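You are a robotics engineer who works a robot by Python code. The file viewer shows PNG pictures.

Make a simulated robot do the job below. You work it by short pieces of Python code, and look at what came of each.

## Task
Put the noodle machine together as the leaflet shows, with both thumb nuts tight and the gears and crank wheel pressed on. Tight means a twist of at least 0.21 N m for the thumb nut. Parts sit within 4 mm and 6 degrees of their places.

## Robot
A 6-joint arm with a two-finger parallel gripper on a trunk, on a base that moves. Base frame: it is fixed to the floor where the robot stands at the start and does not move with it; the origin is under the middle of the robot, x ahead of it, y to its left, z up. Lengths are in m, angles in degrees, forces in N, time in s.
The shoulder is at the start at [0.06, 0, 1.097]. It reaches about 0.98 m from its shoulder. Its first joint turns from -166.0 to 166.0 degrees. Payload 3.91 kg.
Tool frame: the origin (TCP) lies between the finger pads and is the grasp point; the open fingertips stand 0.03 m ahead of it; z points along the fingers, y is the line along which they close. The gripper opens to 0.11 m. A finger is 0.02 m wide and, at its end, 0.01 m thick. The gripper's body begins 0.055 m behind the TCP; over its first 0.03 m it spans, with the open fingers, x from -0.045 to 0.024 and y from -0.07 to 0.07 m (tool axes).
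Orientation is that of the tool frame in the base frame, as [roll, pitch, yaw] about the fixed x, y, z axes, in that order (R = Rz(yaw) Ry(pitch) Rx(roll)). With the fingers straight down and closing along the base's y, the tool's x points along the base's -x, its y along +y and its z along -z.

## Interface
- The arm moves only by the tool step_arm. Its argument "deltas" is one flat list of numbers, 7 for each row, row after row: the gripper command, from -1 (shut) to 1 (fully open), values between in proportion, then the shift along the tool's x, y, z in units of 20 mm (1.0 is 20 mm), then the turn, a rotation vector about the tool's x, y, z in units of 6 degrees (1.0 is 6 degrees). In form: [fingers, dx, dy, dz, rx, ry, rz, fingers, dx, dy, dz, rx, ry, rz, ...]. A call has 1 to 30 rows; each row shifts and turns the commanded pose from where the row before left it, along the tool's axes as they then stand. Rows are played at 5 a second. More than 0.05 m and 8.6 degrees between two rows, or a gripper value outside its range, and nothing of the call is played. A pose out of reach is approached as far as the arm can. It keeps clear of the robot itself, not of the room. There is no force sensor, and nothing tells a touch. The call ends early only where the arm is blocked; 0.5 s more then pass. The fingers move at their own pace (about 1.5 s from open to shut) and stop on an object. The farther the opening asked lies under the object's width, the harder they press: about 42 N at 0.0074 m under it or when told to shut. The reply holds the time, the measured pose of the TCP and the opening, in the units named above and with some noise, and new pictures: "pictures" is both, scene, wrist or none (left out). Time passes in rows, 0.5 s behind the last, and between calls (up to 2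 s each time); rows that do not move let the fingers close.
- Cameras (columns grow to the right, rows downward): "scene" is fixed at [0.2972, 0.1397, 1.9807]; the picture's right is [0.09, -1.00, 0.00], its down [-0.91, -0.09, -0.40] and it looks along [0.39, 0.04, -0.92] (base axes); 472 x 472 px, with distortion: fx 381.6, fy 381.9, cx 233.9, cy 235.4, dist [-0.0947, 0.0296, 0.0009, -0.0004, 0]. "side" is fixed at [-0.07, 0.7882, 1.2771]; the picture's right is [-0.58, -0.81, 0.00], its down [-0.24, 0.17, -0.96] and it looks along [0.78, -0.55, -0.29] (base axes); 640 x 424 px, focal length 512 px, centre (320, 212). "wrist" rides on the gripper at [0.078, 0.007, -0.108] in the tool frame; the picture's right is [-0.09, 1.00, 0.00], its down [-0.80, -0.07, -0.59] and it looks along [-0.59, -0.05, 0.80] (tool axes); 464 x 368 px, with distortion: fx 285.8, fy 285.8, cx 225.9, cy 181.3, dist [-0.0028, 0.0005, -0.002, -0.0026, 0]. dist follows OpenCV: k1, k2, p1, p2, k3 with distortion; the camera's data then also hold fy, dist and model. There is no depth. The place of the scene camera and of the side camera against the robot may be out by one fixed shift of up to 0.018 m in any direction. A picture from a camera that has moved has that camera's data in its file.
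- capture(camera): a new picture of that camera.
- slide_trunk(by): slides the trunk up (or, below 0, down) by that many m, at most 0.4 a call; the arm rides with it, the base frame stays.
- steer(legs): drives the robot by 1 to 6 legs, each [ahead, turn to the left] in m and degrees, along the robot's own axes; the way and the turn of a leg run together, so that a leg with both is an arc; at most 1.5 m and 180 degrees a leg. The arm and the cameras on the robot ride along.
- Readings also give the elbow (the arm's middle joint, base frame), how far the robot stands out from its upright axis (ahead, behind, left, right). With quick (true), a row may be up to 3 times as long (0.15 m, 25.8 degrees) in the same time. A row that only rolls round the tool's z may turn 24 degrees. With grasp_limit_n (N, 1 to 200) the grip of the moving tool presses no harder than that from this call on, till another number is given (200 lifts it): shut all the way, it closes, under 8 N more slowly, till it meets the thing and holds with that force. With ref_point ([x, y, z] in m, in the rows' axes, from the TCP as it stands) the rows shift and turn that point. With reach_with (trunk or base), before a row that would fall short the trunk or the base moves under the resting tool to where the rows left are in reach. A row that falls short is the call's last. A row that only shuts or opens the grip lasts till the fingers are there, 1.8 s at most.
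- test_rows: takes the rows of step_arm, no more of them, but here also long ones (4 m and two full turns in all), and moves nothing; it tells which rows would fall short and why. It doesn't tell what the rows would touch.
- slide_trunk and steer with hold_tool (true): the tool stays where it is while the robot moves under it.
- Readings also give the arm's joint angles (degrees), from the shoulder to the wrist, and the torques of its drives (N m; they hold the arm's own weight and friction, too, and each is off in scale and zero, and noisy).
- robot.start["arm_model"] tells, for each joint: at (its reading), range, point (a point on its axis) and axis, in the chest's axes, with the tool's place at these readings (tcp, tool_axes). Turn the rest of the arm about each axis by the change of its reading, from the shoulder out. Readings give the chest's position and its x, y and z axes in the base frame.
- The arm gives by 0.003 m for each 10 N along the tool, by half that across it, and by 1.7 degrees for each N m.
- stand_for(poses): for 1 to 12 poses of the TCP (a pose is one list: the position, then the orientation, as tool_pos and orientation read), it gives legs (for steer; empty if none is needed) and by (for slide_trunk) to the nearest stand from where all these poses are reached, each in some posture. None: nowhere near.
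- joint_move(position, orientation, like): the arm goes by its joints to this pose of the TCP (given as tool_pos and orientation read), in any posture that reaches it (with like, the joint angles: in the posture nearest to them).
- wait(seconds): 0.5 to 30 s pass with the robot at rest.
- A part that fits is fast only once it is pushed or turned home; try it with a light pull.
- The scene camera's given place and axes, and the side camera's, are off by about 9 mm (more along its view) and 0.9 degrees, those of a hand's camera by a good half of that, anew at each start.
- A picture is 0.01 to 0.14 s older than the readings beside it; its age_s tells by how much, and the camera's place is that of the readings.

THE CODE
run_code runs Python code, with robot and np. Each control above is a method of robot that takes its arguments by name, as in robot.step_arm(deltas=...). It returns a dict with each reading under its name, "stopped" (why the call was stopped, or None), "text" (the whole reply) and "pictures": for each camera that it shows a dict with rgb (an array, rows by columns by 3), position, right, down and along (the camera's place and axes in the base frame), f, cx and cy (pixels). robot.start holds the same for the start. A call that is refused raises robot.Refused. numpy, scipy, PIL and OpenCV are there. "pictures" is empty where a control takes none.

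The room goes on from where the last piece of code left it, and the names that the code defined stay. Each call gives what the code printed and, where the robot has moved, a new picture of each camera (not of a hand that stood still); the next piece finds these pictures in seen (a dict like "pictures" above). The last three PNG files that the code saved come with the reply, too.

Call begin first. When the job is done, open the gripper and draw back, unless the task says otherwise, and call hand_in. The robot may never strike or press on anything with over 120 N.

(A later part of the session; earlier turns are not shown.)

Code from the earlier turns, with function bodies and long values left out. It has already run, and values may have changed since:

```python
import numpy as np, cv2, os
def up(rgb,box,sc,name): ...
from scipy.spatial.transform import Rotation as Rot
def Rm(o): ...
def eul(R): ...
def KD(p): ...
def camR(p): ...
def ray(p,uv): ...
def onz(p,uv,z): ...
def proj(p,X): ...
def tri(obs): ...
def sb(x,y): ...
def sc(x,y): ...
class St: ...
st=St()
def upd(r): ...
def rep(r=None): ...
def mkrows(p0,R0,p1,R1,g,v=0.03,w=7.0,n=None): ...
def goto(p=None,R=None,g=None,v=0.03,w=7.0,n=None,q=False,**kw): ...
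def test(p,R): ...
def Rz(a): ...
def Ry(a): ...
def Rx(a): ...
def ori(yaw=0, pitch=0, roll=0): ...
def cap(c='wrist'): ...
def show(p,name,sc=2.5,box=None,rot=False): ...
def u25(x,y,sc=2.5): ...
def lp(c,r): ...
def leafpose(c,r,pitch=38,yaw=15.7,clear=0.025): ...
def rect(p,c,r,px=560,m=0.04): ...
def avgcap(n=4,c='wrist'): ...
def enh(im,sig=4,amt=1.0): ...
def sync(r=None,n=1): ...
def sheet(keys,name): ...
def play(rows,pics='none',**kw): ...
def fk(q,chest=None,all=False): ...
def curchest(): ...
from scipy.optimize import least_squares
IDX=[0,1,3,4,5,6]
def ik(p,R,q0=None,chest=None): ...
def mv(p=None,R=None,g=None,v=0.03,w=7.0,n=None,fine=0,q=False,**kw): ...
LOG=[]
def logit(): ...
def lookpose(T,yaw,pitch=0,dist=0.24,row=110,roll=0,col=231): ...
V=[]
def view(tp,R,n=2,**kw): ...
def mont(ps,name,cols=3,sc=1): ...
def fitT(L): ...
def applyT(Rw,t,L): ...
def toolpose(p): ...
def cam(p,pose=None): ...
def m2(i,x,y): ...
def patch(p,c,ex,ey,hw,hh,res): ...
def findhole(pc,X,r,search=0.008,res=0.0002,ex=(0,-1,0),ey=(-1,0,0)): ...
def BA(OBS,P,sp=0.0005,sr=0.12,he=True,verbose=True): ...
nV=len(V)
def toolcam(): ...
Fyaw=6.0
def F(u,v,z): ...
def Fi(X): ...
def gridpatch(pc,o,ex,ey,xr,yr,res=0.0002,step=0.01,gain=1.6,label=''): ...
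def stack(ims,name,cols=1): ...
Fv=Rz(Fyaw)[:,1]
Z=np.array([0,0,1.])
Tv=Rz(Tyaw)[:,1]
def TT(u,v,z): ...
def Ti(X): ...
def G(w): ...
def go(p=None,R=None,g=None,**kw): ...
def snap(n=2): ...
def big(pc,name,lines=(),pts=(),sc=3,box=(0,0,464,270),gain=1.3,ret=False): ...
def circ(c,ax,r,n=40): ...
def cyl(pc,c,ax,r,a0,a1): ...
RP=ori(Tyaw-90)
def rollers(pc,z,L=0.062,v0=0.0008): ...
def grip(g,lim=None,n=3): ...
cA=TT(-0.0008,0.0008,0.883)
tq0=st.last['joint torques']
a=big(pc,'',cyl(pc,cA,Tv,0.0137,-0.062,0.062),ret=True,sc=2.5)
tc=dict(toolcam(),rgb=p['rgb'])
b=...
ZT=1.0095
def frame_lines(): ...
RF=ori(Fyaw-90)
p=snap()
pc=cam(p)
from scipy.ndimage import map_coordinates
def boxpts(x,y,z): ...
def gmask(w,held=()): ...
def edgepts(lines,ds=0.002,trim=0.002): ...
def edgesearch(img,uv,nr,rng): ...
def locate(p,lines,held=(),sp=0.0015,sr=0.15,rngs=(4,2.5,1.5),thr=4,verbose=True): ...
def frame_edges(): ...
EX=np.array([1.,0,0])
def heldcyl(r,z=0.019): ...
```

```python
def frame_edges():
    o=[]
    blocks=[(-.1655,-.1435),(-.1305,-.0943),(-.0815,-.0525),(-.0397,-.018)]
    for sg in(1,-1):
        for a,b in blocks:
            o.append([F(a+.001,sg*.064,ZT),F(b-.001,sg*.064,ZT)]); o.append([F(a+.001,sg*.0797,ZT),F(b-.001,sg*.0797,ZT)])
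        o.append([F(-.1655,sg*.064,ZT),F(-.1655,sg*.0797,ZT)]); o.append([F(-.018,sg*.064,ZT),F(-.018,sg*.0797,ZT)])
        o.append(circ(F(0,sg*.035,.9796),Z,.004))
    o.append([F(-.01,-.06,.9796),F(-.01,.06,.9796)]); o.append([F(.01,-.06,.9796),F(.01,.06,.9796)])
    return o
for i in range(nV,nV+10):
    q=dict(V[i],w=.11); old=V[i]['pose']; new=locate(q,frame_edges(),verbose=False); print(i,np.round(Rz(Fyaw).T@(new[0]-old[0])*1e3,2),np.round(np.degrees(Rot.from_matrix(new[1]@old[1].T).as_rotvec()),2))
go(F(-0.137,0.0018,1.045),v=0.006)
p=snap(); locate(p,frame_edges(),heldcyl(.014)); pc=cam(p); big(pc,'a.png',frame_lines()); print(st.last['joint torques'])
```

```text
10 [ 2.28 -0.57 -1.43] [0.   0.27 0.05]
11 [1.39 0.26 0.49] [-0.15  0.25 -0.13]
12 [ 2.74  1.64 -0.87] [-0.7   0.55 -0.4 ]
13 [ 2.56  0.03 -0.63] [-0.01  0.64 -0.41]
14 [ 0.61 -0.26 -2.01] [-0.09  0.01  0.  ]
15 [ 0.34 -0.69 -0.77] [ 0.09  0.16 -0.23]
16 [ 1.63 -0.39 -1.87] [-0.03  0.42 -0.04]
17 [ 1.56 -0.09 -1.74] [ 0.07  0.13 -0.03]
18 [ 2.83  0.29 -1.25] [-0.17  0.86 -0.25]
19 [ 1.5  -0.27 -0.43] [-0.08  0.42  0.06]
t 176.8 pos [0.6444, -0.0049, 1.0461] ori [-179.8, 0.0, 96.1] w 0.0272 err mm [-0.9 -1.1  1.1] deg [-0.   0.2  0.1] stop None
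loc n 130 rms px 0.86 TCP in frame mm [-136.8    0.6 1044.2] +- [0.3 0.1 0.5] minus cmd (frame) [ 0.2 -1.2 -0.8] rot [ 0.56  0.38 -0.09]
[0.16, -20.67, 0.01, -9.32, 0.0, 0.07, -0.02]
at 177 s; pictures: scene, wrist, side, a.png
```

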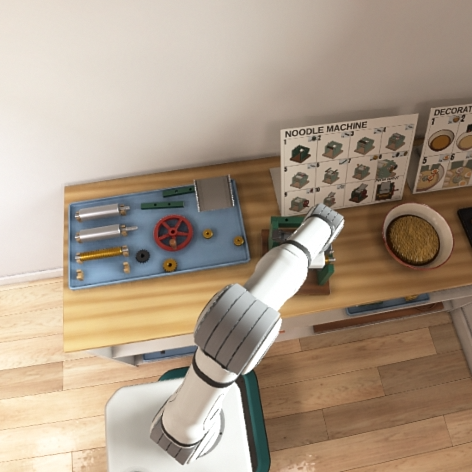

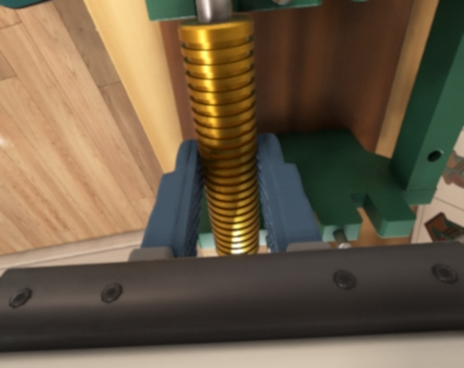

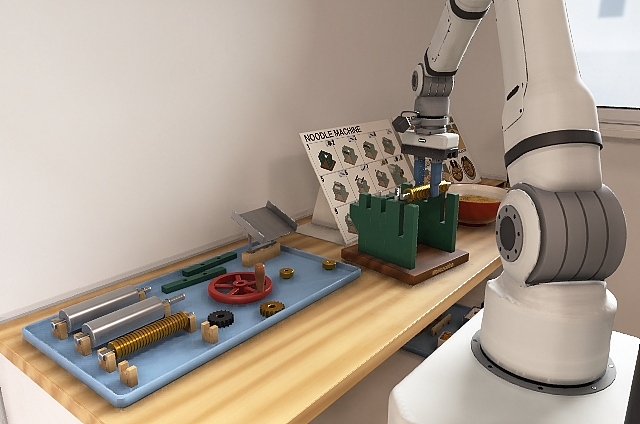

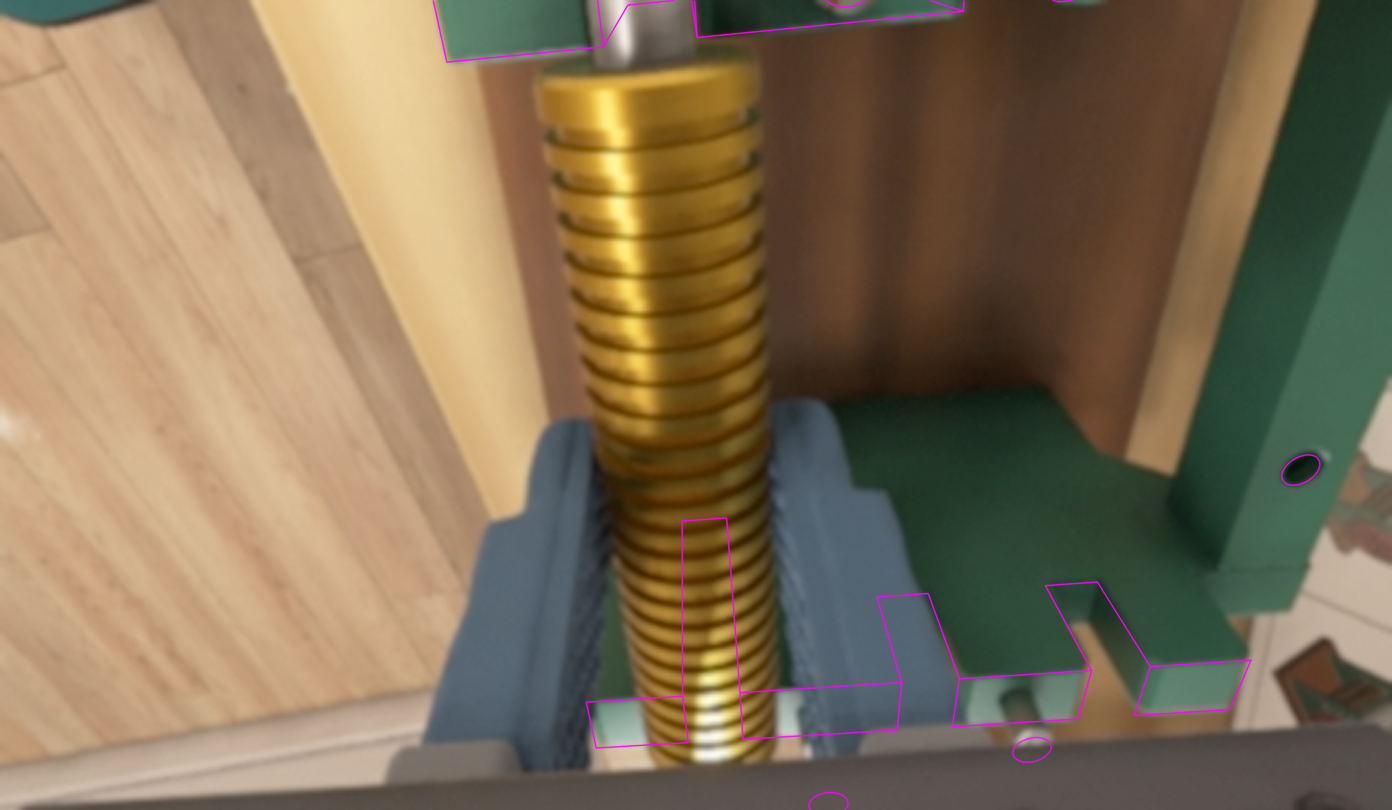

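```python
def jac(q,ch=None):
    q=np.array(q,float); p0,R0=fk(q,ch); J=[]
    for i in IDX:
        q1=q.copy(); q1[i]+=0.01; p1,R1=fk(q1,ch); J.append(np.r_[p1-p0,Rot.from_matrix(R1@R0.T).as_rotvec()]/np.radians(0.01))
    return np.array(J).T
def tq(): return np.array(st.last['joint torques'])[IDX]
def force(t0):
    J=jac(st.last['joint angles']); d=tq()-t0; w=1/np.array([.25,.4,.3,.12,.12,.1])
    A=np.vstack([J.T*w[:,None],np.diag([0,0,0,1/.3,1/.3,1/.3])]); x=np.linalg.lstsq(A,np.r_[d*w,np.zeros(6)],rcond=None)[0]
    return x  # wrench that the arm puts on the world
def creep(p1,step=0.003,fmax=8,R=None,t0=None,skip=1,verbose=True):
    p0=st.p.copy(); p1=np.array(p1,float); L=np.linalg.norm(p1-p0); d=(p1-p0)/L; n=int(np.ceil(L/step-1e-6))
    for i in range(1,n+1):
        goto(p0+d*L*i/n,R,n=1,q=True)
        if t0 is None and i>=skip: t0=tq()
        f=force(t0) if t0 is not None else np.zeros(6)
        if verbose: print('cmd',np.round(Fi(st.p)*1e3,1),'meas-cmd',np.round(Rz(Fyaw).T@(st.mp-st.p)*1e3,1),'F',np.round(Rz(Fyaw).T@f[:3],1),'M',np.round(Rz(Fyaw).T@f[3:],2),'w',st.last['width'])
        st.t0=t0
        if f[:3]@d>fmax or np.linalg.norm(f[:3])>2*fmax: print('contact'); return False
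    return True
ok=creep(F(-0.137,0.0016,1.020),0.0025)
p=snap(); big(cam(p),'a.png',frame_lines())
```

```text
cmd [-137.     1.8 1042.7] meas-cmd [-1.  -1.7  1.7] F [0. 0. 0.] M [0. 0. 0.] w 0.0272
cmd [-137.     1.8 1040.5] meas-cmd [-1.5  0.  -0.2] F [ 0.3 -1.  -0. ] M [0.11 0.09 0.  ] w 0.0272
cmd [-137.     1.7 1038.2] meas-cmd [-1.5 -0.7 -1.5] F [-0.3  3.1  0.3] M [-0.27 -0.03 -0.  ] w 0.0272
cmd [-137.     1.7 1035.9] meas-cmd [-1.2 -1.4 -0.1] F [ 1.7  0.1 -0.6] M [-0.12  0.24 -0.01] w 0.0272
cmd [-137.     1.7 1033.6] meas-cmd [ 0.1 -1.7  1. ] F [-0.9  0.6  0.6] M [-0.12 -0.18 -0.  ] w 0.0272
cmd [-137.     1.7 1031.4] meas-cmd [-0.8 -1.3  0.4] F [-0.7  0.8  0.6] M [-0.17 -0.06 -0.02] w 0.0272
cmd [-137.     1.7 1029.1] meas-cmd [-0.3 -1.8  1.5] F [0.1 0.  0.5] M [-0.03  0.   -0.01] w 0.0272
cmd [-137.     1.7 1026.8] meas-cmd [-0.8 -0.1  0.2] F [ 0.4  1.2 -1. ] M [-0.26 -0.01 -0.04] w 0.0272
cmd [-137.     1.6 1024.5] meas-cmd [-0.5 -2.2  2.1] F [-0.9  0.9  0.6] M [-0.2  -0.17 -0.05] w 0.0272
cmd [-137.     1.6 1022.3] meas-cmd [-0.6 -0.2  0.1] F [ 0.8  1.1 -0.1] M [0.21 0.1  0.06] w 0.0272
cmd [-137.     1.6 1020. ] meas-cmd [-1.2 -1.7  0.1] F [ 0.4  0.4 -0.8] M [-0.06 -0.22  0.04] w 0.0272
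at 183 s; pictures: scene, wrist, side, a.png
```

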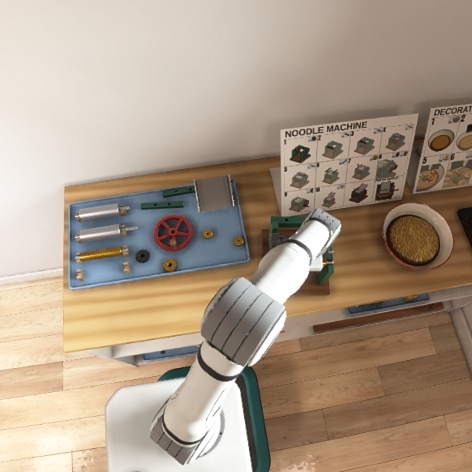

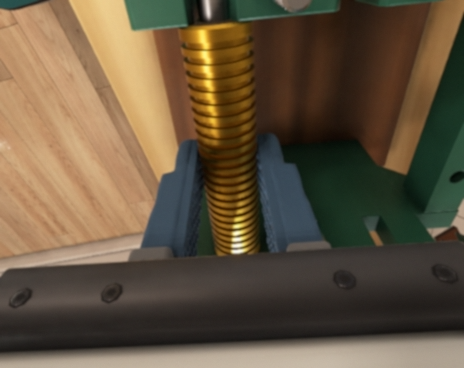

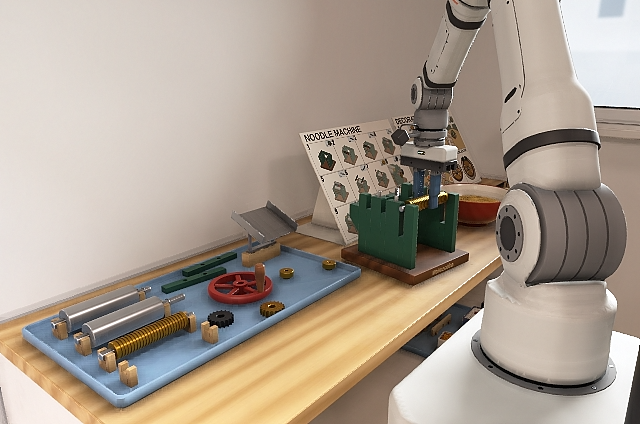

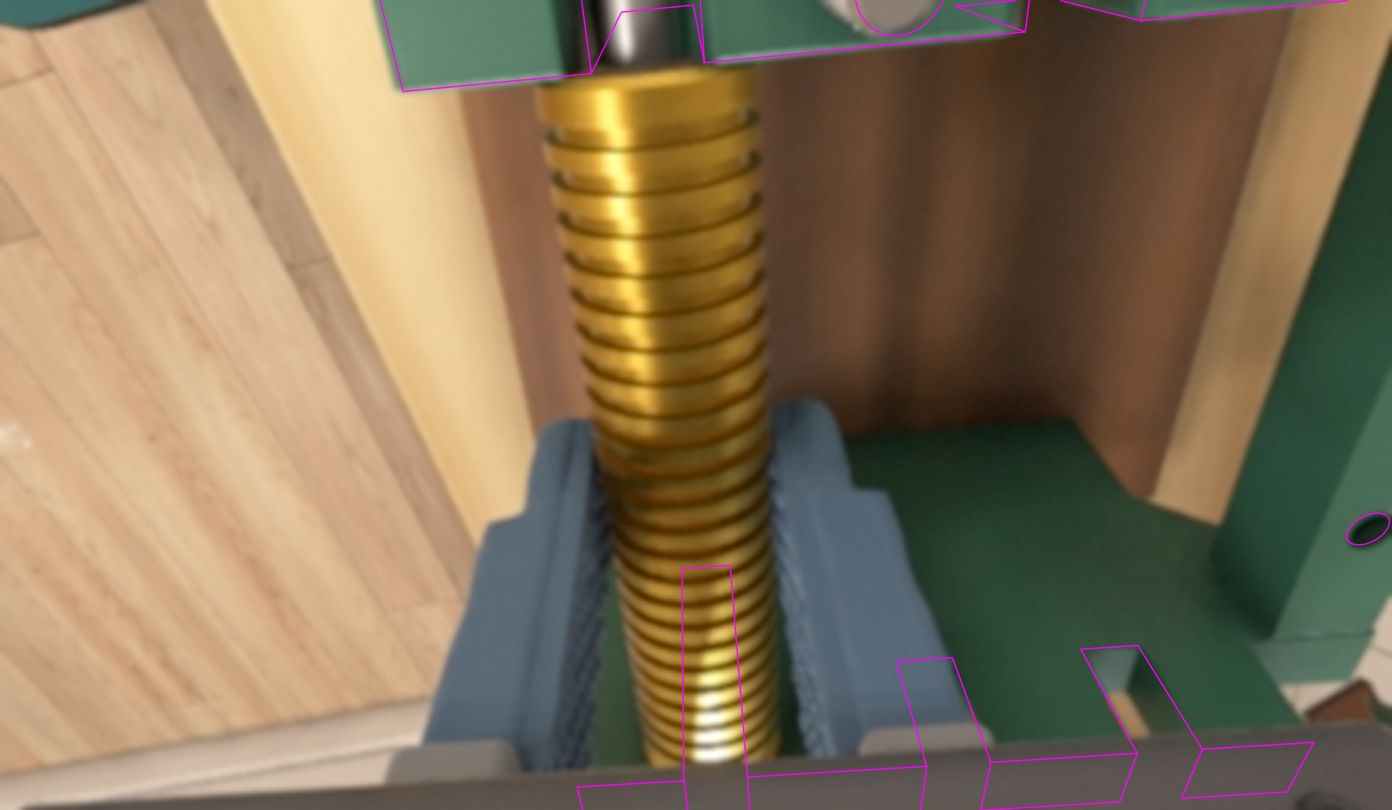

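```python
t0=st.t0
ok=creep(F(-0.137,0.0016,0.972),0.008,t0=t0)
if ok: ok=creep(F(-0.137,0.0016,0.960),0.0015,t0=t0,fmax=5)
p=snap(); big(cam(p),'a.png',frame_lines())
```

```text
cmd [-137.     1.6 1012. ] meas-cmd [-0.3 -1.7 -0.4] F [0.4 2.  0.2] M [ 0.16 -0.07 -0.01] w 0.0272
cmd [-137.     1.6 1004. ] meas-cmd [ 0.  -1.  -1.4] F [0.2 3.3 0. ] M [-0.1  -0.11 -0.01] w 0.0272
cmd [-137.     1.6  996. ] meas-cmd [-1.4 -1.2  0.2] F [0.7 0.9 0.6] M [-0.04 -0.07  0.05] w 0.0272
cmd [-137.     1.6  988. ] meas-cmd [-2.2 -1.3 -0.4] F [-1.6  1.9 -0.1] M [-0.35 -0.35 -0.03] w 0.0272
cmd [-137.     1.6  980. ] meas-cmd [-1.7 -2.  -0.9] F [-0.9  1.4  0.2] M [-0.3  -0.19 -0.03] w 0.0272
cmd [-137.     1.6  972. ] meas-cmd [-0.3 -1.3 -1.2] F [-2.6  2.1  2.5] M [-0.32 -0.44  0.01] w 0.0272
cmd [-137.     1.6  970.5] meas-cmd [-0.7 -1.2  0.7] F [-1.6  2.7  0.4] M [-0.49 -0.39 -0.04] w 0.0272
cmd [-137.     1.6  969. ] meas-cmd [-0.8 -0.4  0.9] F [-1.5  3.   1.7] M [-0.56 -0.53  0.03] w 0.0272
cmd [-137.     1.6  967.5] meas-cmd [-1.  -0.9  0.8] F [-1.1  3.8 -0.5] M [-0.33 -0.47  0.08] w 0.0272
cmd [-137.     1.6  966. ] meas-cmd [ 0.3 -1.2  0.6] F [-1.2  2.8  1.2] M [-0.44 -0.35  0.05] w 0.0272
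cmd [-137.     1.6  964.5] meas-cmd [-1.5 -0.8 -0.3] F [-0.3  3.6  0.1] M [-0.26 -0.25 -0.03] w 0.0272
cmd [-137.     1.6  963. ] meas-cmd [-1.7 -0.8  0.8] F [-3.6  4.  -2.8] M [-0.13 -0.56  0.12] w 0.0272
cmd [-137.     1.6  961.5] meas-cmd [-1.8 -0.8  2.3] F [-3.1  4.1 -6.6] M [ 0.16 -0.48  0.18] w 0.0272
contact
at 190 s; pictures: scene, wrist, side, a.png
```

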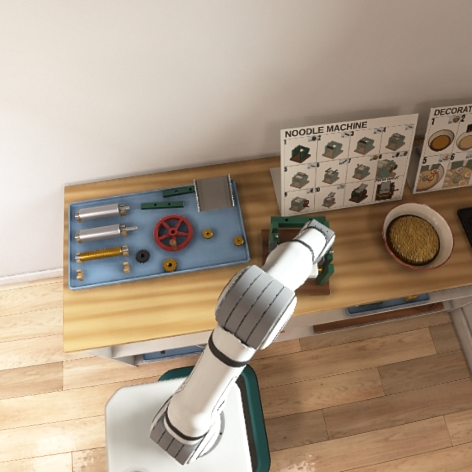

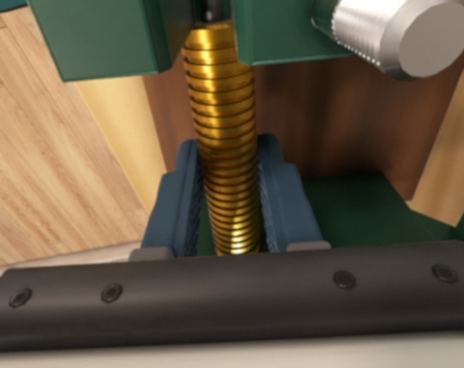

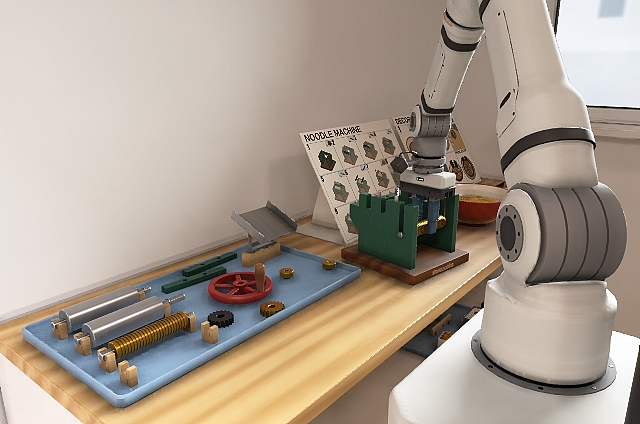

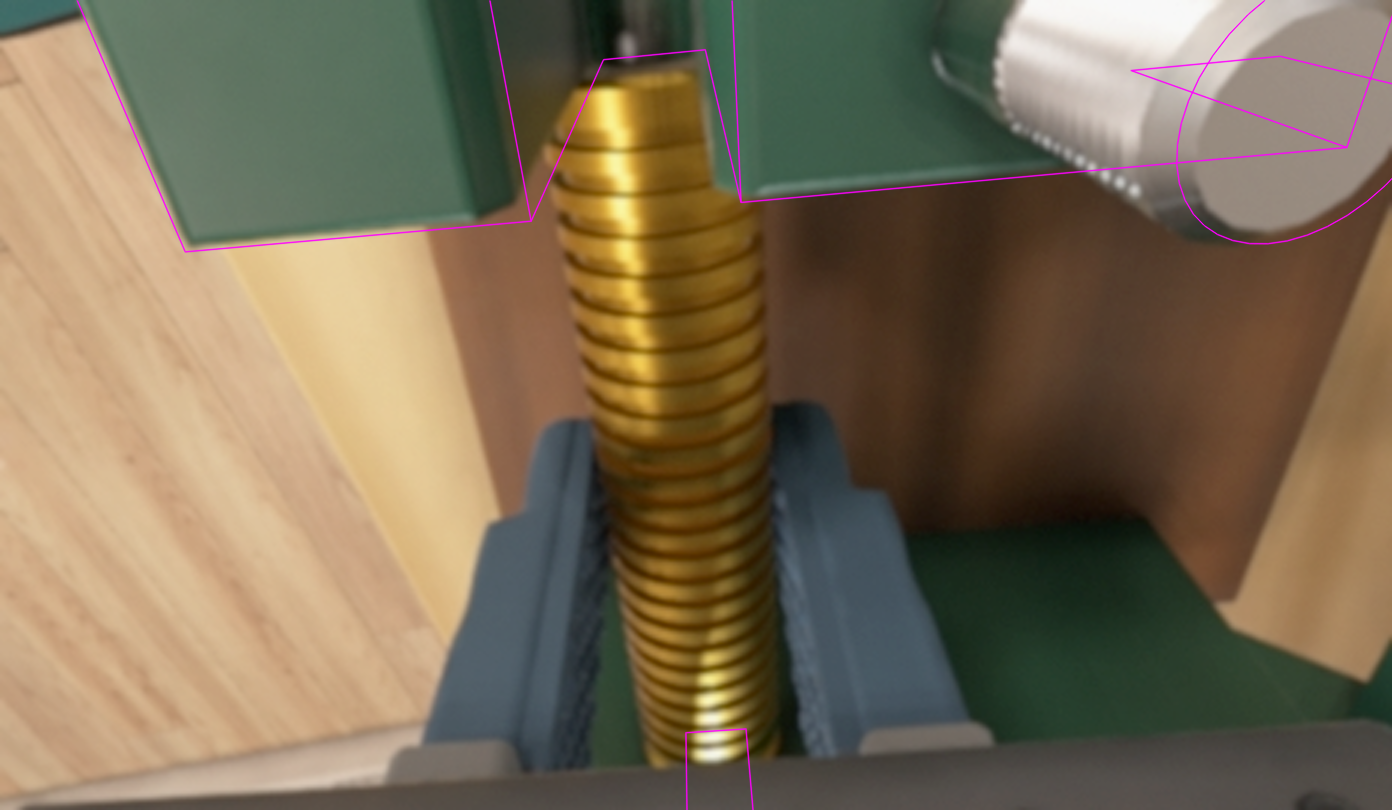

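```python
go(F(-0.137,0.0016,0.963),n=1,q=True)
grip(G(0.040))
go(F(-0.137,0.0016,1.02),v=0.012); go(F(-0.137,0.0016,1.11),v=0.03)
p=snap(); pc=cam(p); a=big(pc,'',frame_lines()+cyl(pc,F(-.137,0,.9455),Fv,.014,-.062,.062),ret=True,sc=2.5)
cB=TT(0.0543,0.0008,0.883)
go(cB+[0,0,0.22],RP); go(cB+[0,0,0.05],v=0.025)
p=snap(); pc=cam(p); b=big(pc,'',cyl(pc,cB,Tv,0.014,-0.062,0.062),ret=True,sc=2.5)
stack([a,b],'a.png')
```

```text
t 191.6 pos [0.6439, -0.0037, 0.9633] ori [-180.0, 0.1, 95.9] w 0.0403 err mm [-1.5  0.3  0.3] deg [-0.1 -0.  -0.1] stop None
t 193.1 pos [0.6443, -0.0041, 1.0201] ori [-180.0, 0.1, 95.9] w 0.0403 err mm [-1.1 -0.1  0.1] deg [-0.1 -0.  -0.1] stop None
t 194.2 pos [0.6441, -0.005, 1.1093] ori [179.9, 0.1, 95.9] w 0.0403 err mm [-1.3 -1.  -0.7] deg [-0.1 -0.1 -0.1] stop None
t 198.6 pos [0.6522, 0.5914, 1.1042] ori [-179.9, 0.0, 105.3] w 0.0403 err mm [-0.5 -2.3  1.2] deg [-0.   0.1  0. ] stop None
t 200.4 pos [0.6518, 0.5939, 0.9325] ori [-179.9, -0.1, 105.2] w 0.0403 err mm [-0.9  0.2 -0.5] deg [ 0.1  0.1 -0.1] stop None
at 200 s; pictures: scene, wrist, side, a.png
```

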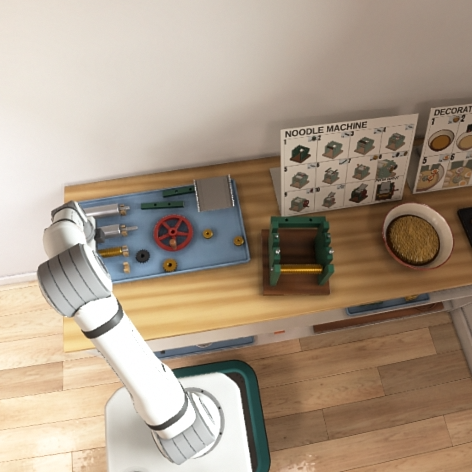

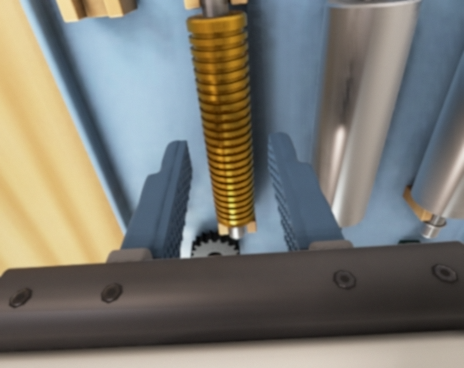

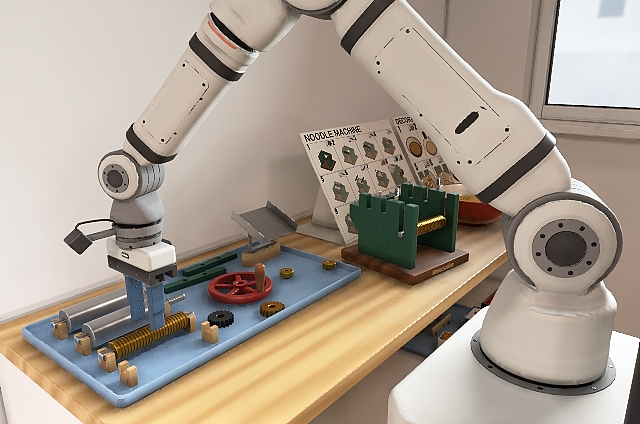

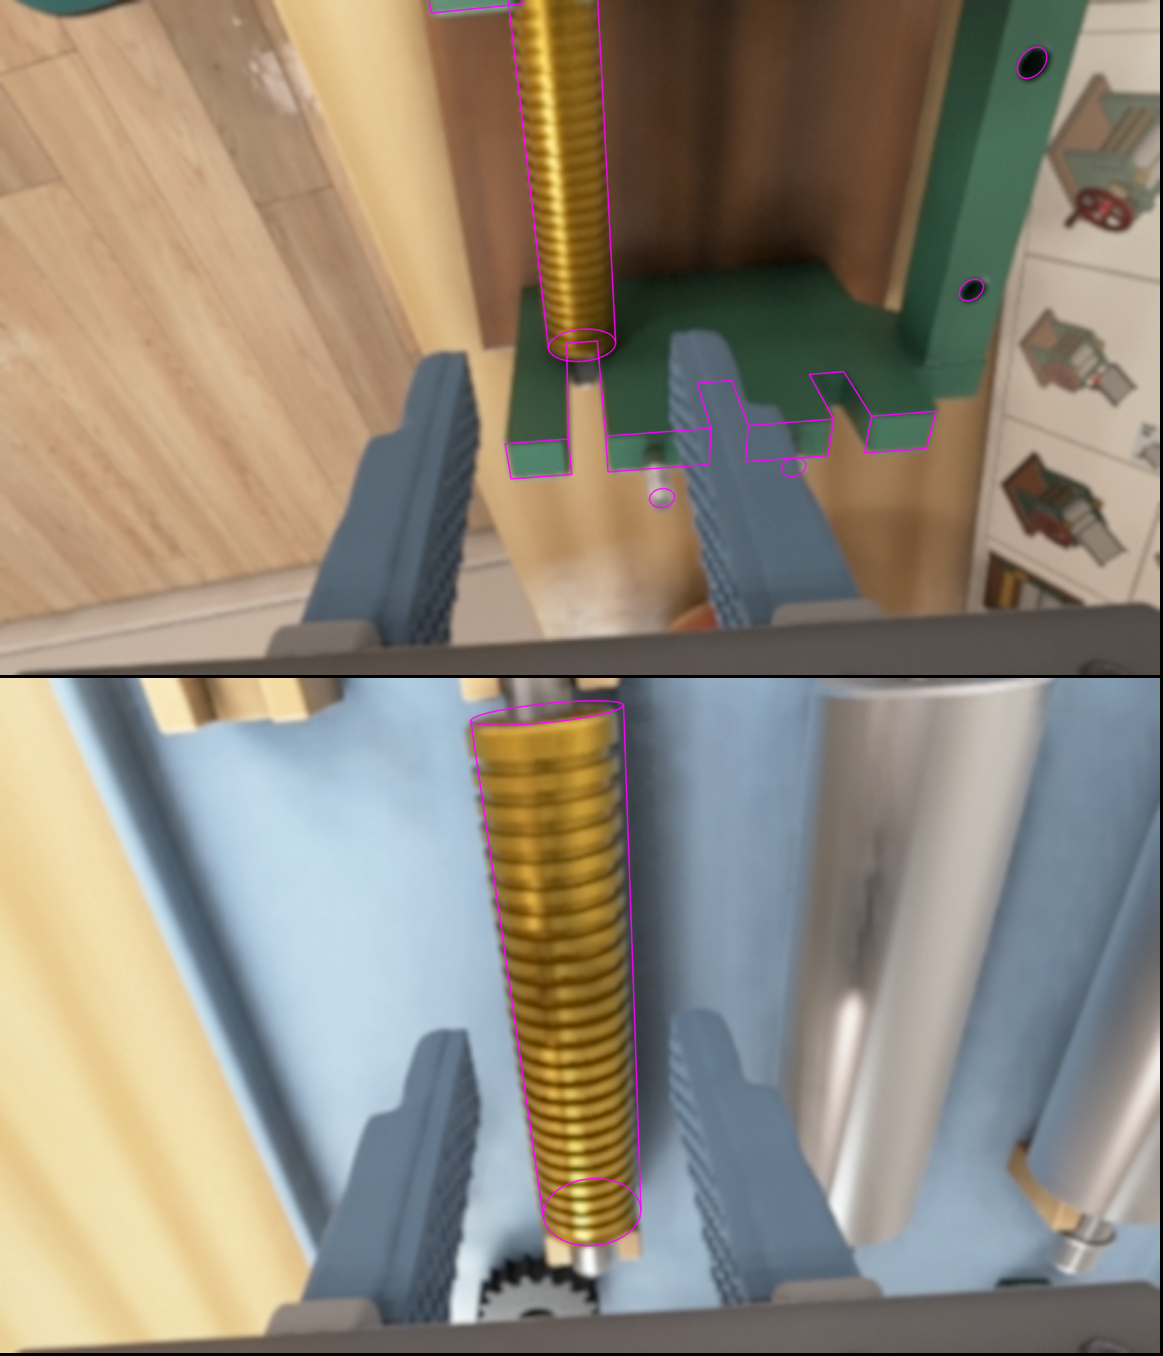

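```python
go(cB+[0,0,0.019],v=0.008); grip(-1)
go(st.p+[0,0,0.03],v=0.008,q=True); go(st.p+[0,0,0.17],v=0.03,q=True)
go(F(-0.137,0.001,1.11),RF,v=0.03); go(F(-0.137,0.001,1.045),v=0.012)
p=snap(); pc=cam(p); tp,tR=toolpose(p); big(pc,'a.png',frame_lines()+[(L,(0,255,255)) for L in cyl(pc,tp+tR@[0,0,.019],tR[:,0],.014,-.062,.062)])
print(Fi(tp))
```

```text
t 201.5 pos [0.652, 0.5929, 0.9018] ori [-179.9, -0.1, 105.2] w 0.0403 err mm [-0.7 -0.8 -0.2] deg [ 0.1  0.1 -0.1] stop None
t 202.7 pos [0.6523, 0.5929, 0.9018] ori [-180.0, -0.1, 105.3] w 0.0271 err mm [-0.4 -0.8 -0.2] deg [0.1 0.  0. ] stop None
t 210.1 pos [0.6448, -0.0062, 1.1089] ori [-179.8, 0.2, 95.9] w 0.0271 err mm [-0.6 -1.6 -1.1] deg [-0.2  0.2 -0.1] stop None
t 211.8 pos [0.6442, -0.0037, 1.045] ori [-179.8, 0.1, 95.9] w 0.0271 err mm [-1.2  0.9 -0. ] deg [-0.1  0.2 -0.1] stop None
[-0.1376  0.0013  1.0452]
at 212 s; pictures: scene, wrist, side, a.png
```

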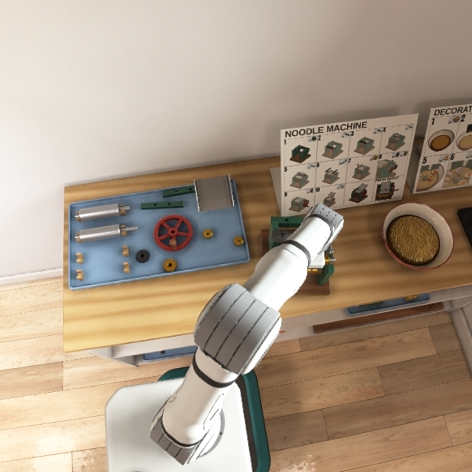

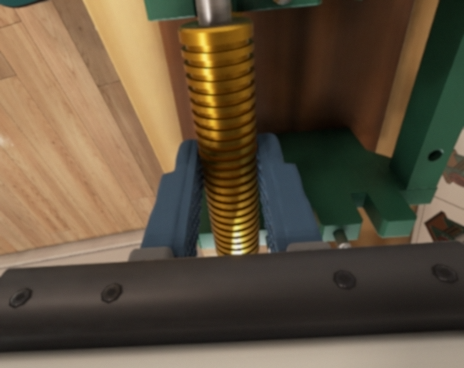

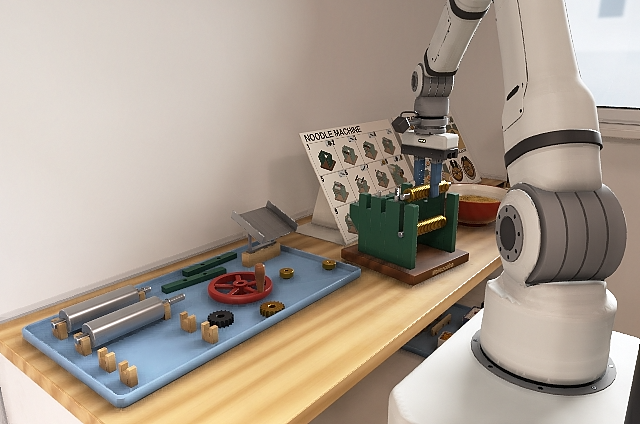

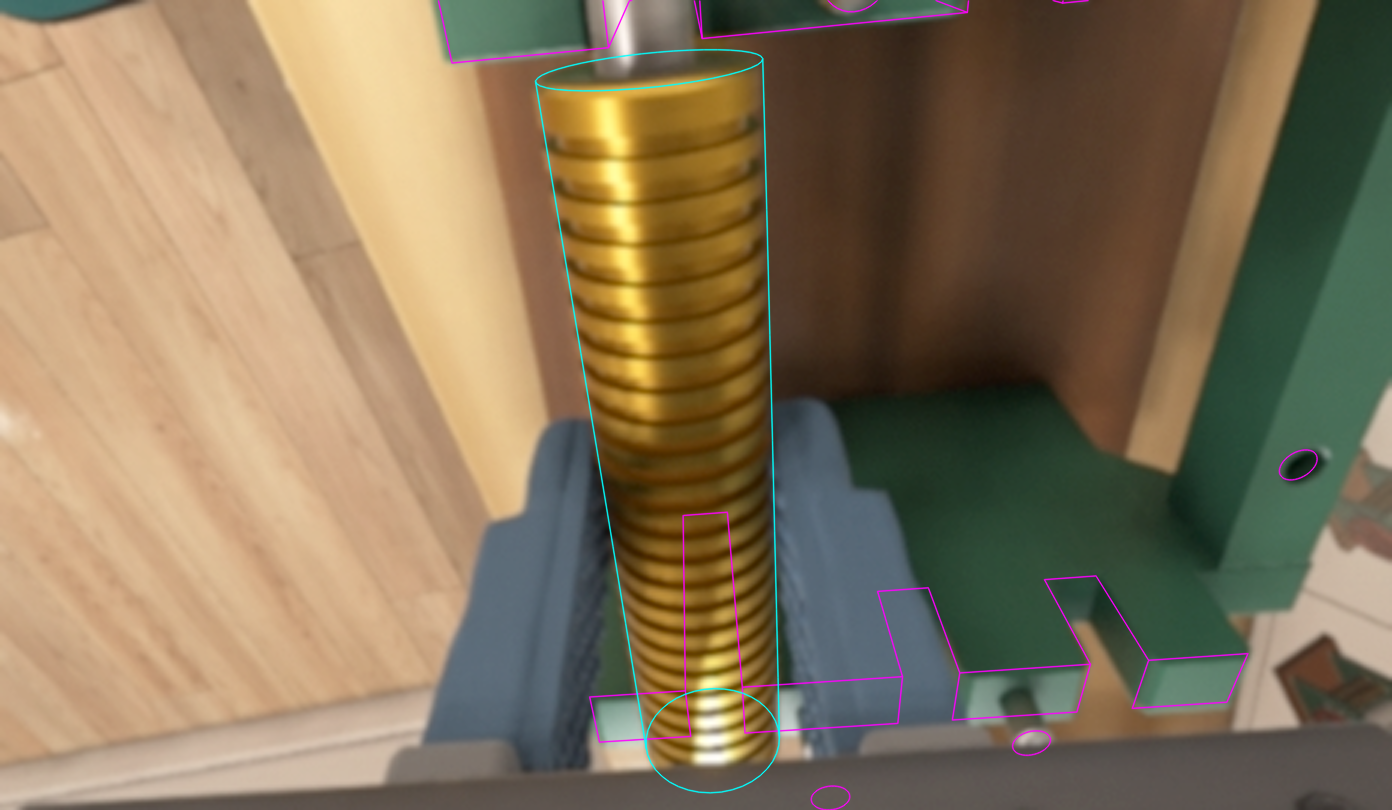

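```python
go(F(-0.137,0.002,1.043),n=1,q=True)
ok=creep(F(-0.137,0.002,1.019),0.003); t0=st.t0
if ok: ok=creep(F(-0.137,0.002,0.998),0.007,t0=t0)
if ok: ok=creep(F(-0.137,0.002,0.987),0.0015,t0=t0,fmax=5)
p=snap(); big(cam(p),'a.png',frame_lines(),sc=2)
```

```text
cmd [-137.    2. 1040.] meas-cmd [-0.9  0.3 -0.8] F [0. 0. 0.] M [0. 0. 0.] w 0.0271
cmd [-137.    2. 1037.] meas-cmd [-1.8  0.3 -0.1] F [0.  2.  1.4] M [-0.08 -0.06 -0.03] w 0.0271
cmd [-137.    2. 1034.] meas-cmd [-1.7 -0.8  0. ] F [-1.2  0.2  1.6] M [-0.01 -0.27  0.03] w 0.0271
cmd [-137.    2. 1031.] meas-cmd [-2.4 -0.7  0.2] F [-1.   0.4  1.8] M [ 0.03 -0.23  0.03] w 0.0271
cmd [-137.    2. 1028.] meas-cmd [-0.2  0.2  0.3] F [-0.8  0.4  1.2] M [-0.1  -0.21 -0.  ] w 0.0271
cmd [-137.    2. 1025.] meas-cmd [-1.4 -1.3  0.2] F [-1.7 -0.2  1.7] M [ 0.12 -0.37  0.06] w 0.0271
cmd [-137.    2. 1022.] meas-cmd [-2.5 -0.7  0.2] F [-1.9  1.7  1.8] M [-0.05 -0.27  0.03] w 0.0271
cmd [-137.    2. 1019.] meas-cmd [-0.4 -1.6  0. ] F [-0.8  0.2  0.1] M [-0.07 -0.21 -0.03] w 0.0271
cmd [-137.    2. 1012.] meas-cmd [-0.8 -1.2  0.4] F [-1.4  0.5  1. ] M [ 0.1  -0.36  0.02] w 0.0271
cmd [-137.    2. 1005.] meas-cmd [-0.2  0.1  0.9] F [-1.3  3.   0.4] M [-0.27 -0.27  0.04] w 0.0271
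cmd [-137.    2.  998.] meas-cmd [-0.7 -0.8 -0.5] F [-3.   0.4  2.1] M [ 0.01 -0.7   0.01] w 0.0271
cmd [-137.     2.   996.6] meas-cmd [-0.6 -1.   0.6] F [-1.9  0.7  1.2] M [-0.12 -0.4   0.02] w 0.0271
cmd [-137.     2.   995.2] meas-cmd [-0.7  0.5  0.3] F [-0.8  3.   0.5] M [-0.12 -0.27  0.  ] w 0.0271
cmd [-137.     2.   993.9] meas-cmd [-0.9 -1.6  0.7] F [-0.7  1.2  0.5] M [-0.18 -0.26  0.05] w 0.0271
cmd [-137.     2.   992.5] meas-cmd [-0.8 -0.3  0.9] F [-0.7  3.   0.6] M [-0.06 -0.07 -0.02] w 0.0271
cmd [-137.     2.   991.1] meas-cmd [0.6 0.1 0.4] F [-0.9  2.6 -0.1] M [ 0.03 -0.27  0.04] w 0.0271
cmd [-137.     2.   989.7] meas-cmd [0.7 0.1 1.5] F [-1.3  3.3 -3.8] M [-0.12 -0.47  0.07] w 0.0271
cmd [-137.     2.   988.4] meas-cmd [0.7 0.1 2.8] F [-0.4  2.7 -7.3] M [ 0.03 -0.41  0.06] w 0.0271
contact
at 223 s; pictures: scene, wrist, side, a.png
```

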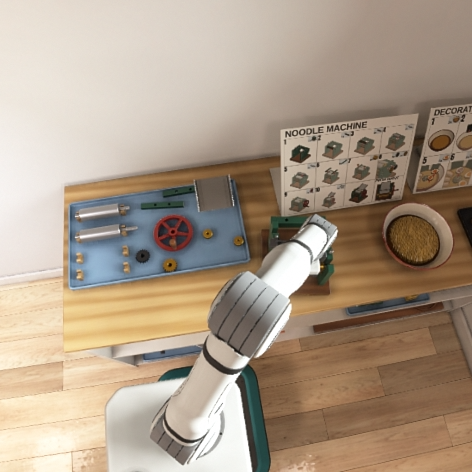

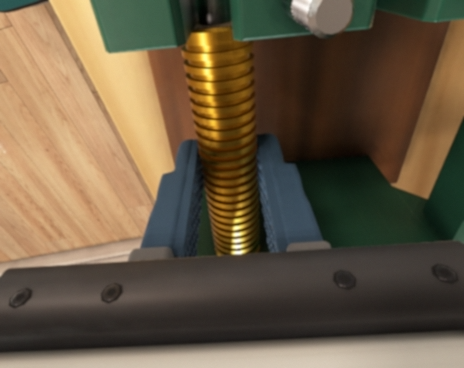

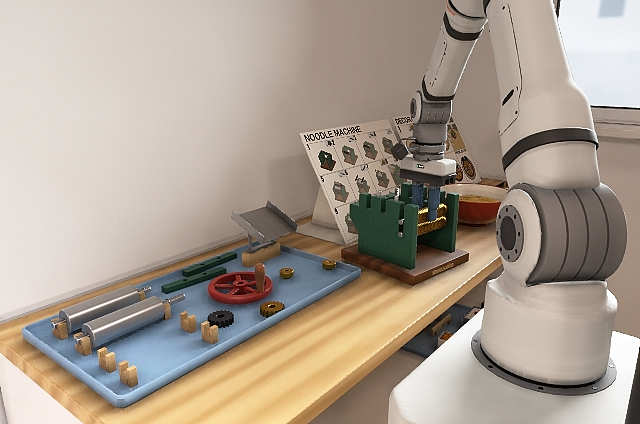

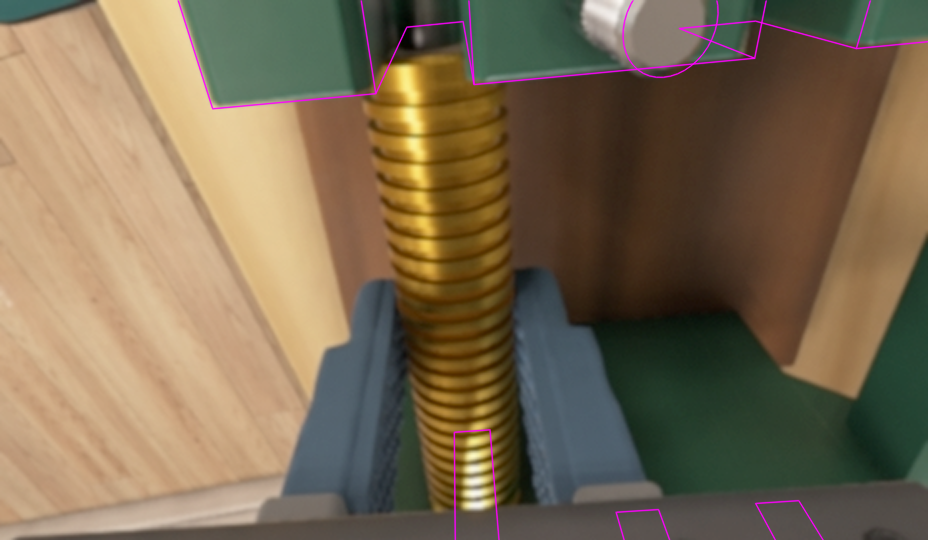

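```python
go(F(-0.137,0.002,0.990),n=1,q=True)
grip(G(0.040))
go(F(-0.137,0.002,1.03),v=0.012,q=True); go(F(-0.137,0.002,1.11),v=0.03,q=True)
rL=TT(0.1243,0.0012,0.883)
go(rL+[0,0,0.22],RP,G(0.056),q=True); go(rL+[0,0,0.058],v=0.025)
p=snap(); pc=cam(p); big(pc,'a.png',cyl(pc,rL,Tv,0.02,-0.062,0.062)+cyl(pc,rL,Tv,0.005,-0.115,-0.08),sc=2.5)
```

```text
t 224.6 pos [0.6444, -0.0026, 0.9905] ori [-179.9, -0.1, 96.0] w 0.0403 err mm [-0.9  1.   0.5] deg [0.1 0.1 0. ] stop None
t 233.3 pos [0.7197, 0.6113, 0.9416] ori [-179.8, 0.0, 105.2] w 0.0562 err mm [-0.4 -1.3  0.6] deg [-0.1  0.2 -0.1] stop None
at 233 s; pictures: scene, wrist, side, a.png
```

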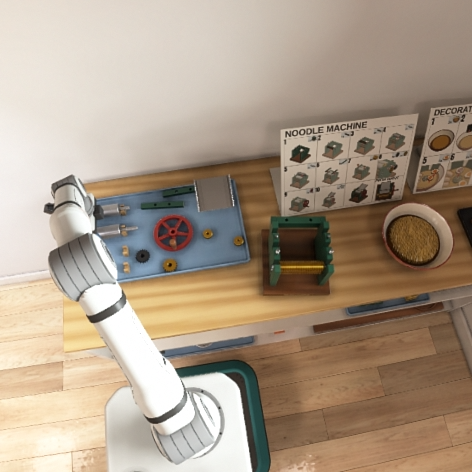

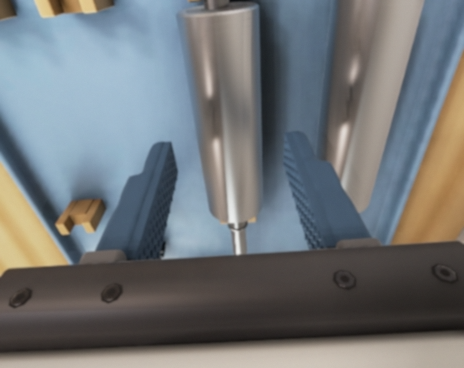

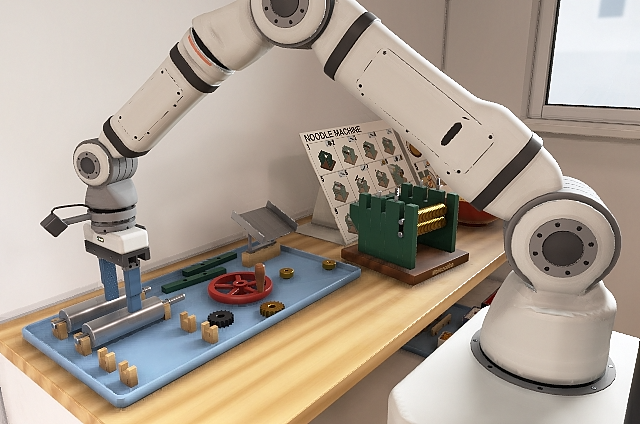

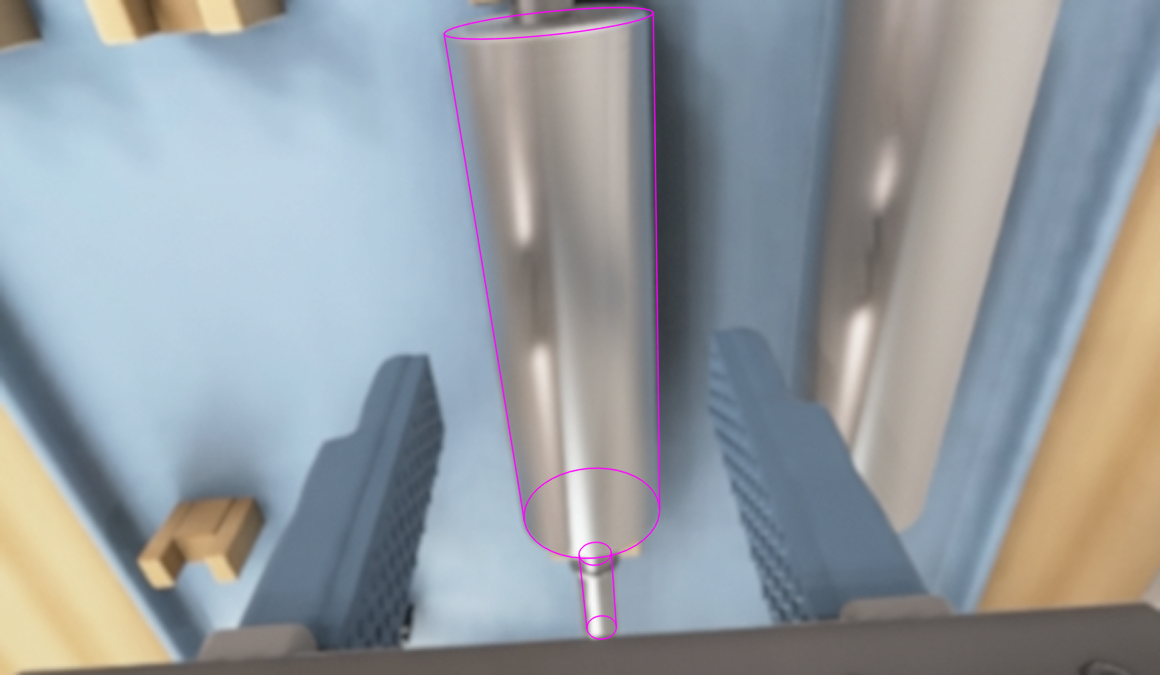

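```python
go(rL+[0,0,0.019],v=0.008); grip(-1); t0=tq()
go(st.p+[0,0,0.03],v=0.006); print(force(t0)); go(st.p+[0,0,0.06],v=0.02)
p=snap(); tc=dict(toolcam(),rgb=p['rgb']); big(tc,'a.png',cyl(tc,[0,0,0.019],EX,0.02,-0.062,0.062),sc=2.5)
```

```text
t 234.6 pos [0.719, 0.6121, 0.9031] ori [-179.8, 0.0, 105.2] w 0.0562 err mm [-1.1 -0.5  1.1] deg [-0.1  0.2 -0.1] stop None
t 235.8 pos [0.7192, 0.6123, 0.9032] ori [-179.8, 0.0, 105.2] w 0.0389 err mm [-0.9 -0.3  1.2] deg [-0.1  0.2 -0.1] stop None
t 237.9 pos [0.7186, 0.6121, 0.933] ori [-179.8, 0.0, 105.2] w 0.0389 err mm [-1.5 -0.5  1. ] deg [-0.1  0.2 -0.1] stop None
[ 0.1645  3.4727 10.4414  0.1808  0.2763  0.1517]
t 238.9 pos [0.7194, 0.6122, 0.9927] ori [-179.7, 0.0, 105.2] w 0.0389 err mm [-0.7 -0.4  0.7] deg [-0.1  0.3 -0.1] stop None
at 239 s; pictures: scene, wrist, side, a.png
```

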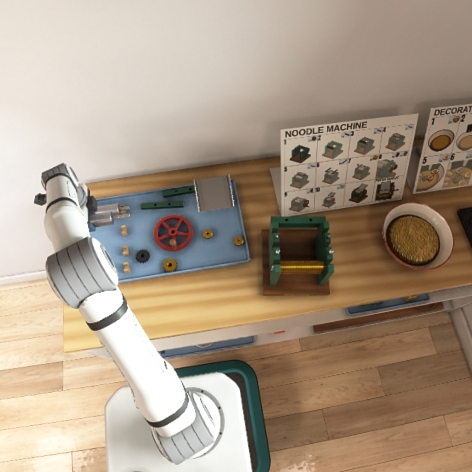

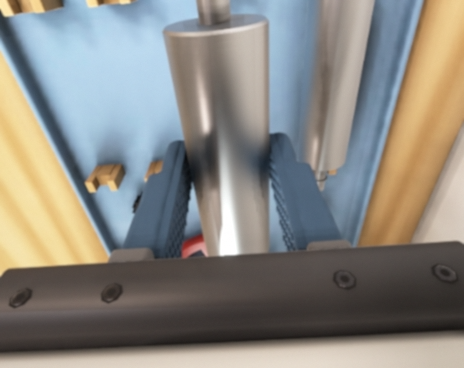

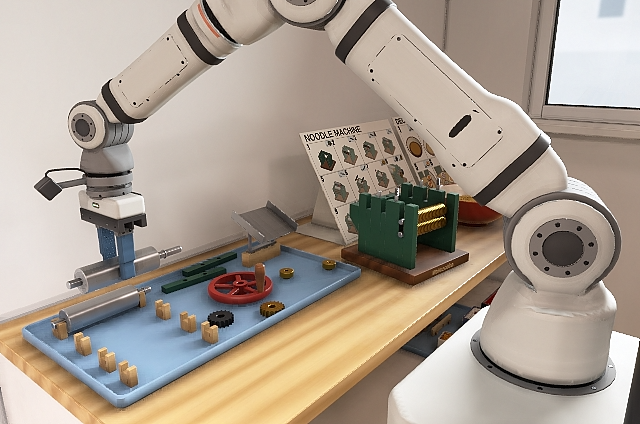

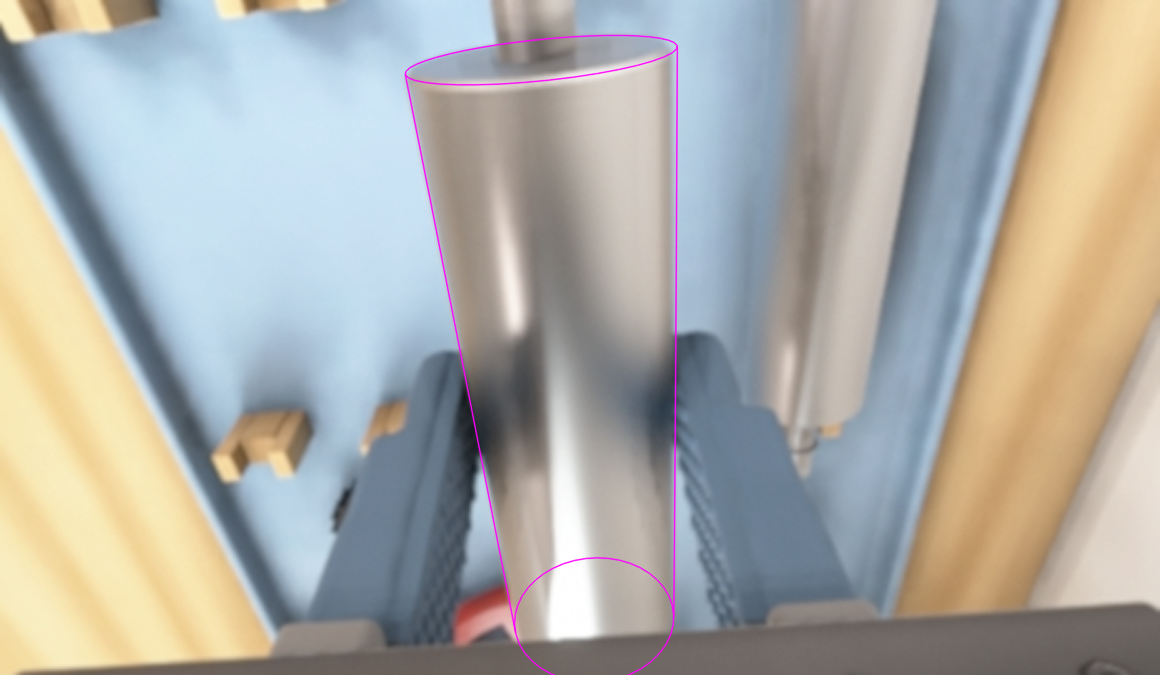

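```python
go(st.p+[0,0,0.125],v=0.03,q=True)
go(F(-0.088,0.0015,1.117),RF,v=0.025); go(F(-0.088,0.0015,1.053),v=0.012)
p=snap(); pc=cam(p); tp,tR=toolpose(p); big(pc,'a.png',frame_lines()+[(L,(0,255,255)) for L in cyl(pc,tp+tR@[0,0,.019],tR[:,0],.02,-.062,.062)])
print(Fi(tp))
```

```text
t 246.5 pos [0.6947, -0.0, 1.118] ori [-179.8, -0.1, 96.3] w 0.0389 err mm [ 0.6 -1.   1. ] deg [0.1 0.2 0.3] stop None
t 248.3 pos [0.693, 0.0006, 1.054] ori [-179.8, -0.1, 96.3] w 0.0389 err mm [-1.1 -0.4  1. ] deg [0.1 0.2 0.3] stop None
[-0.0886  0.0011  1.0537]
at 248 s; pictures: scene, wrist, side, a.png
```

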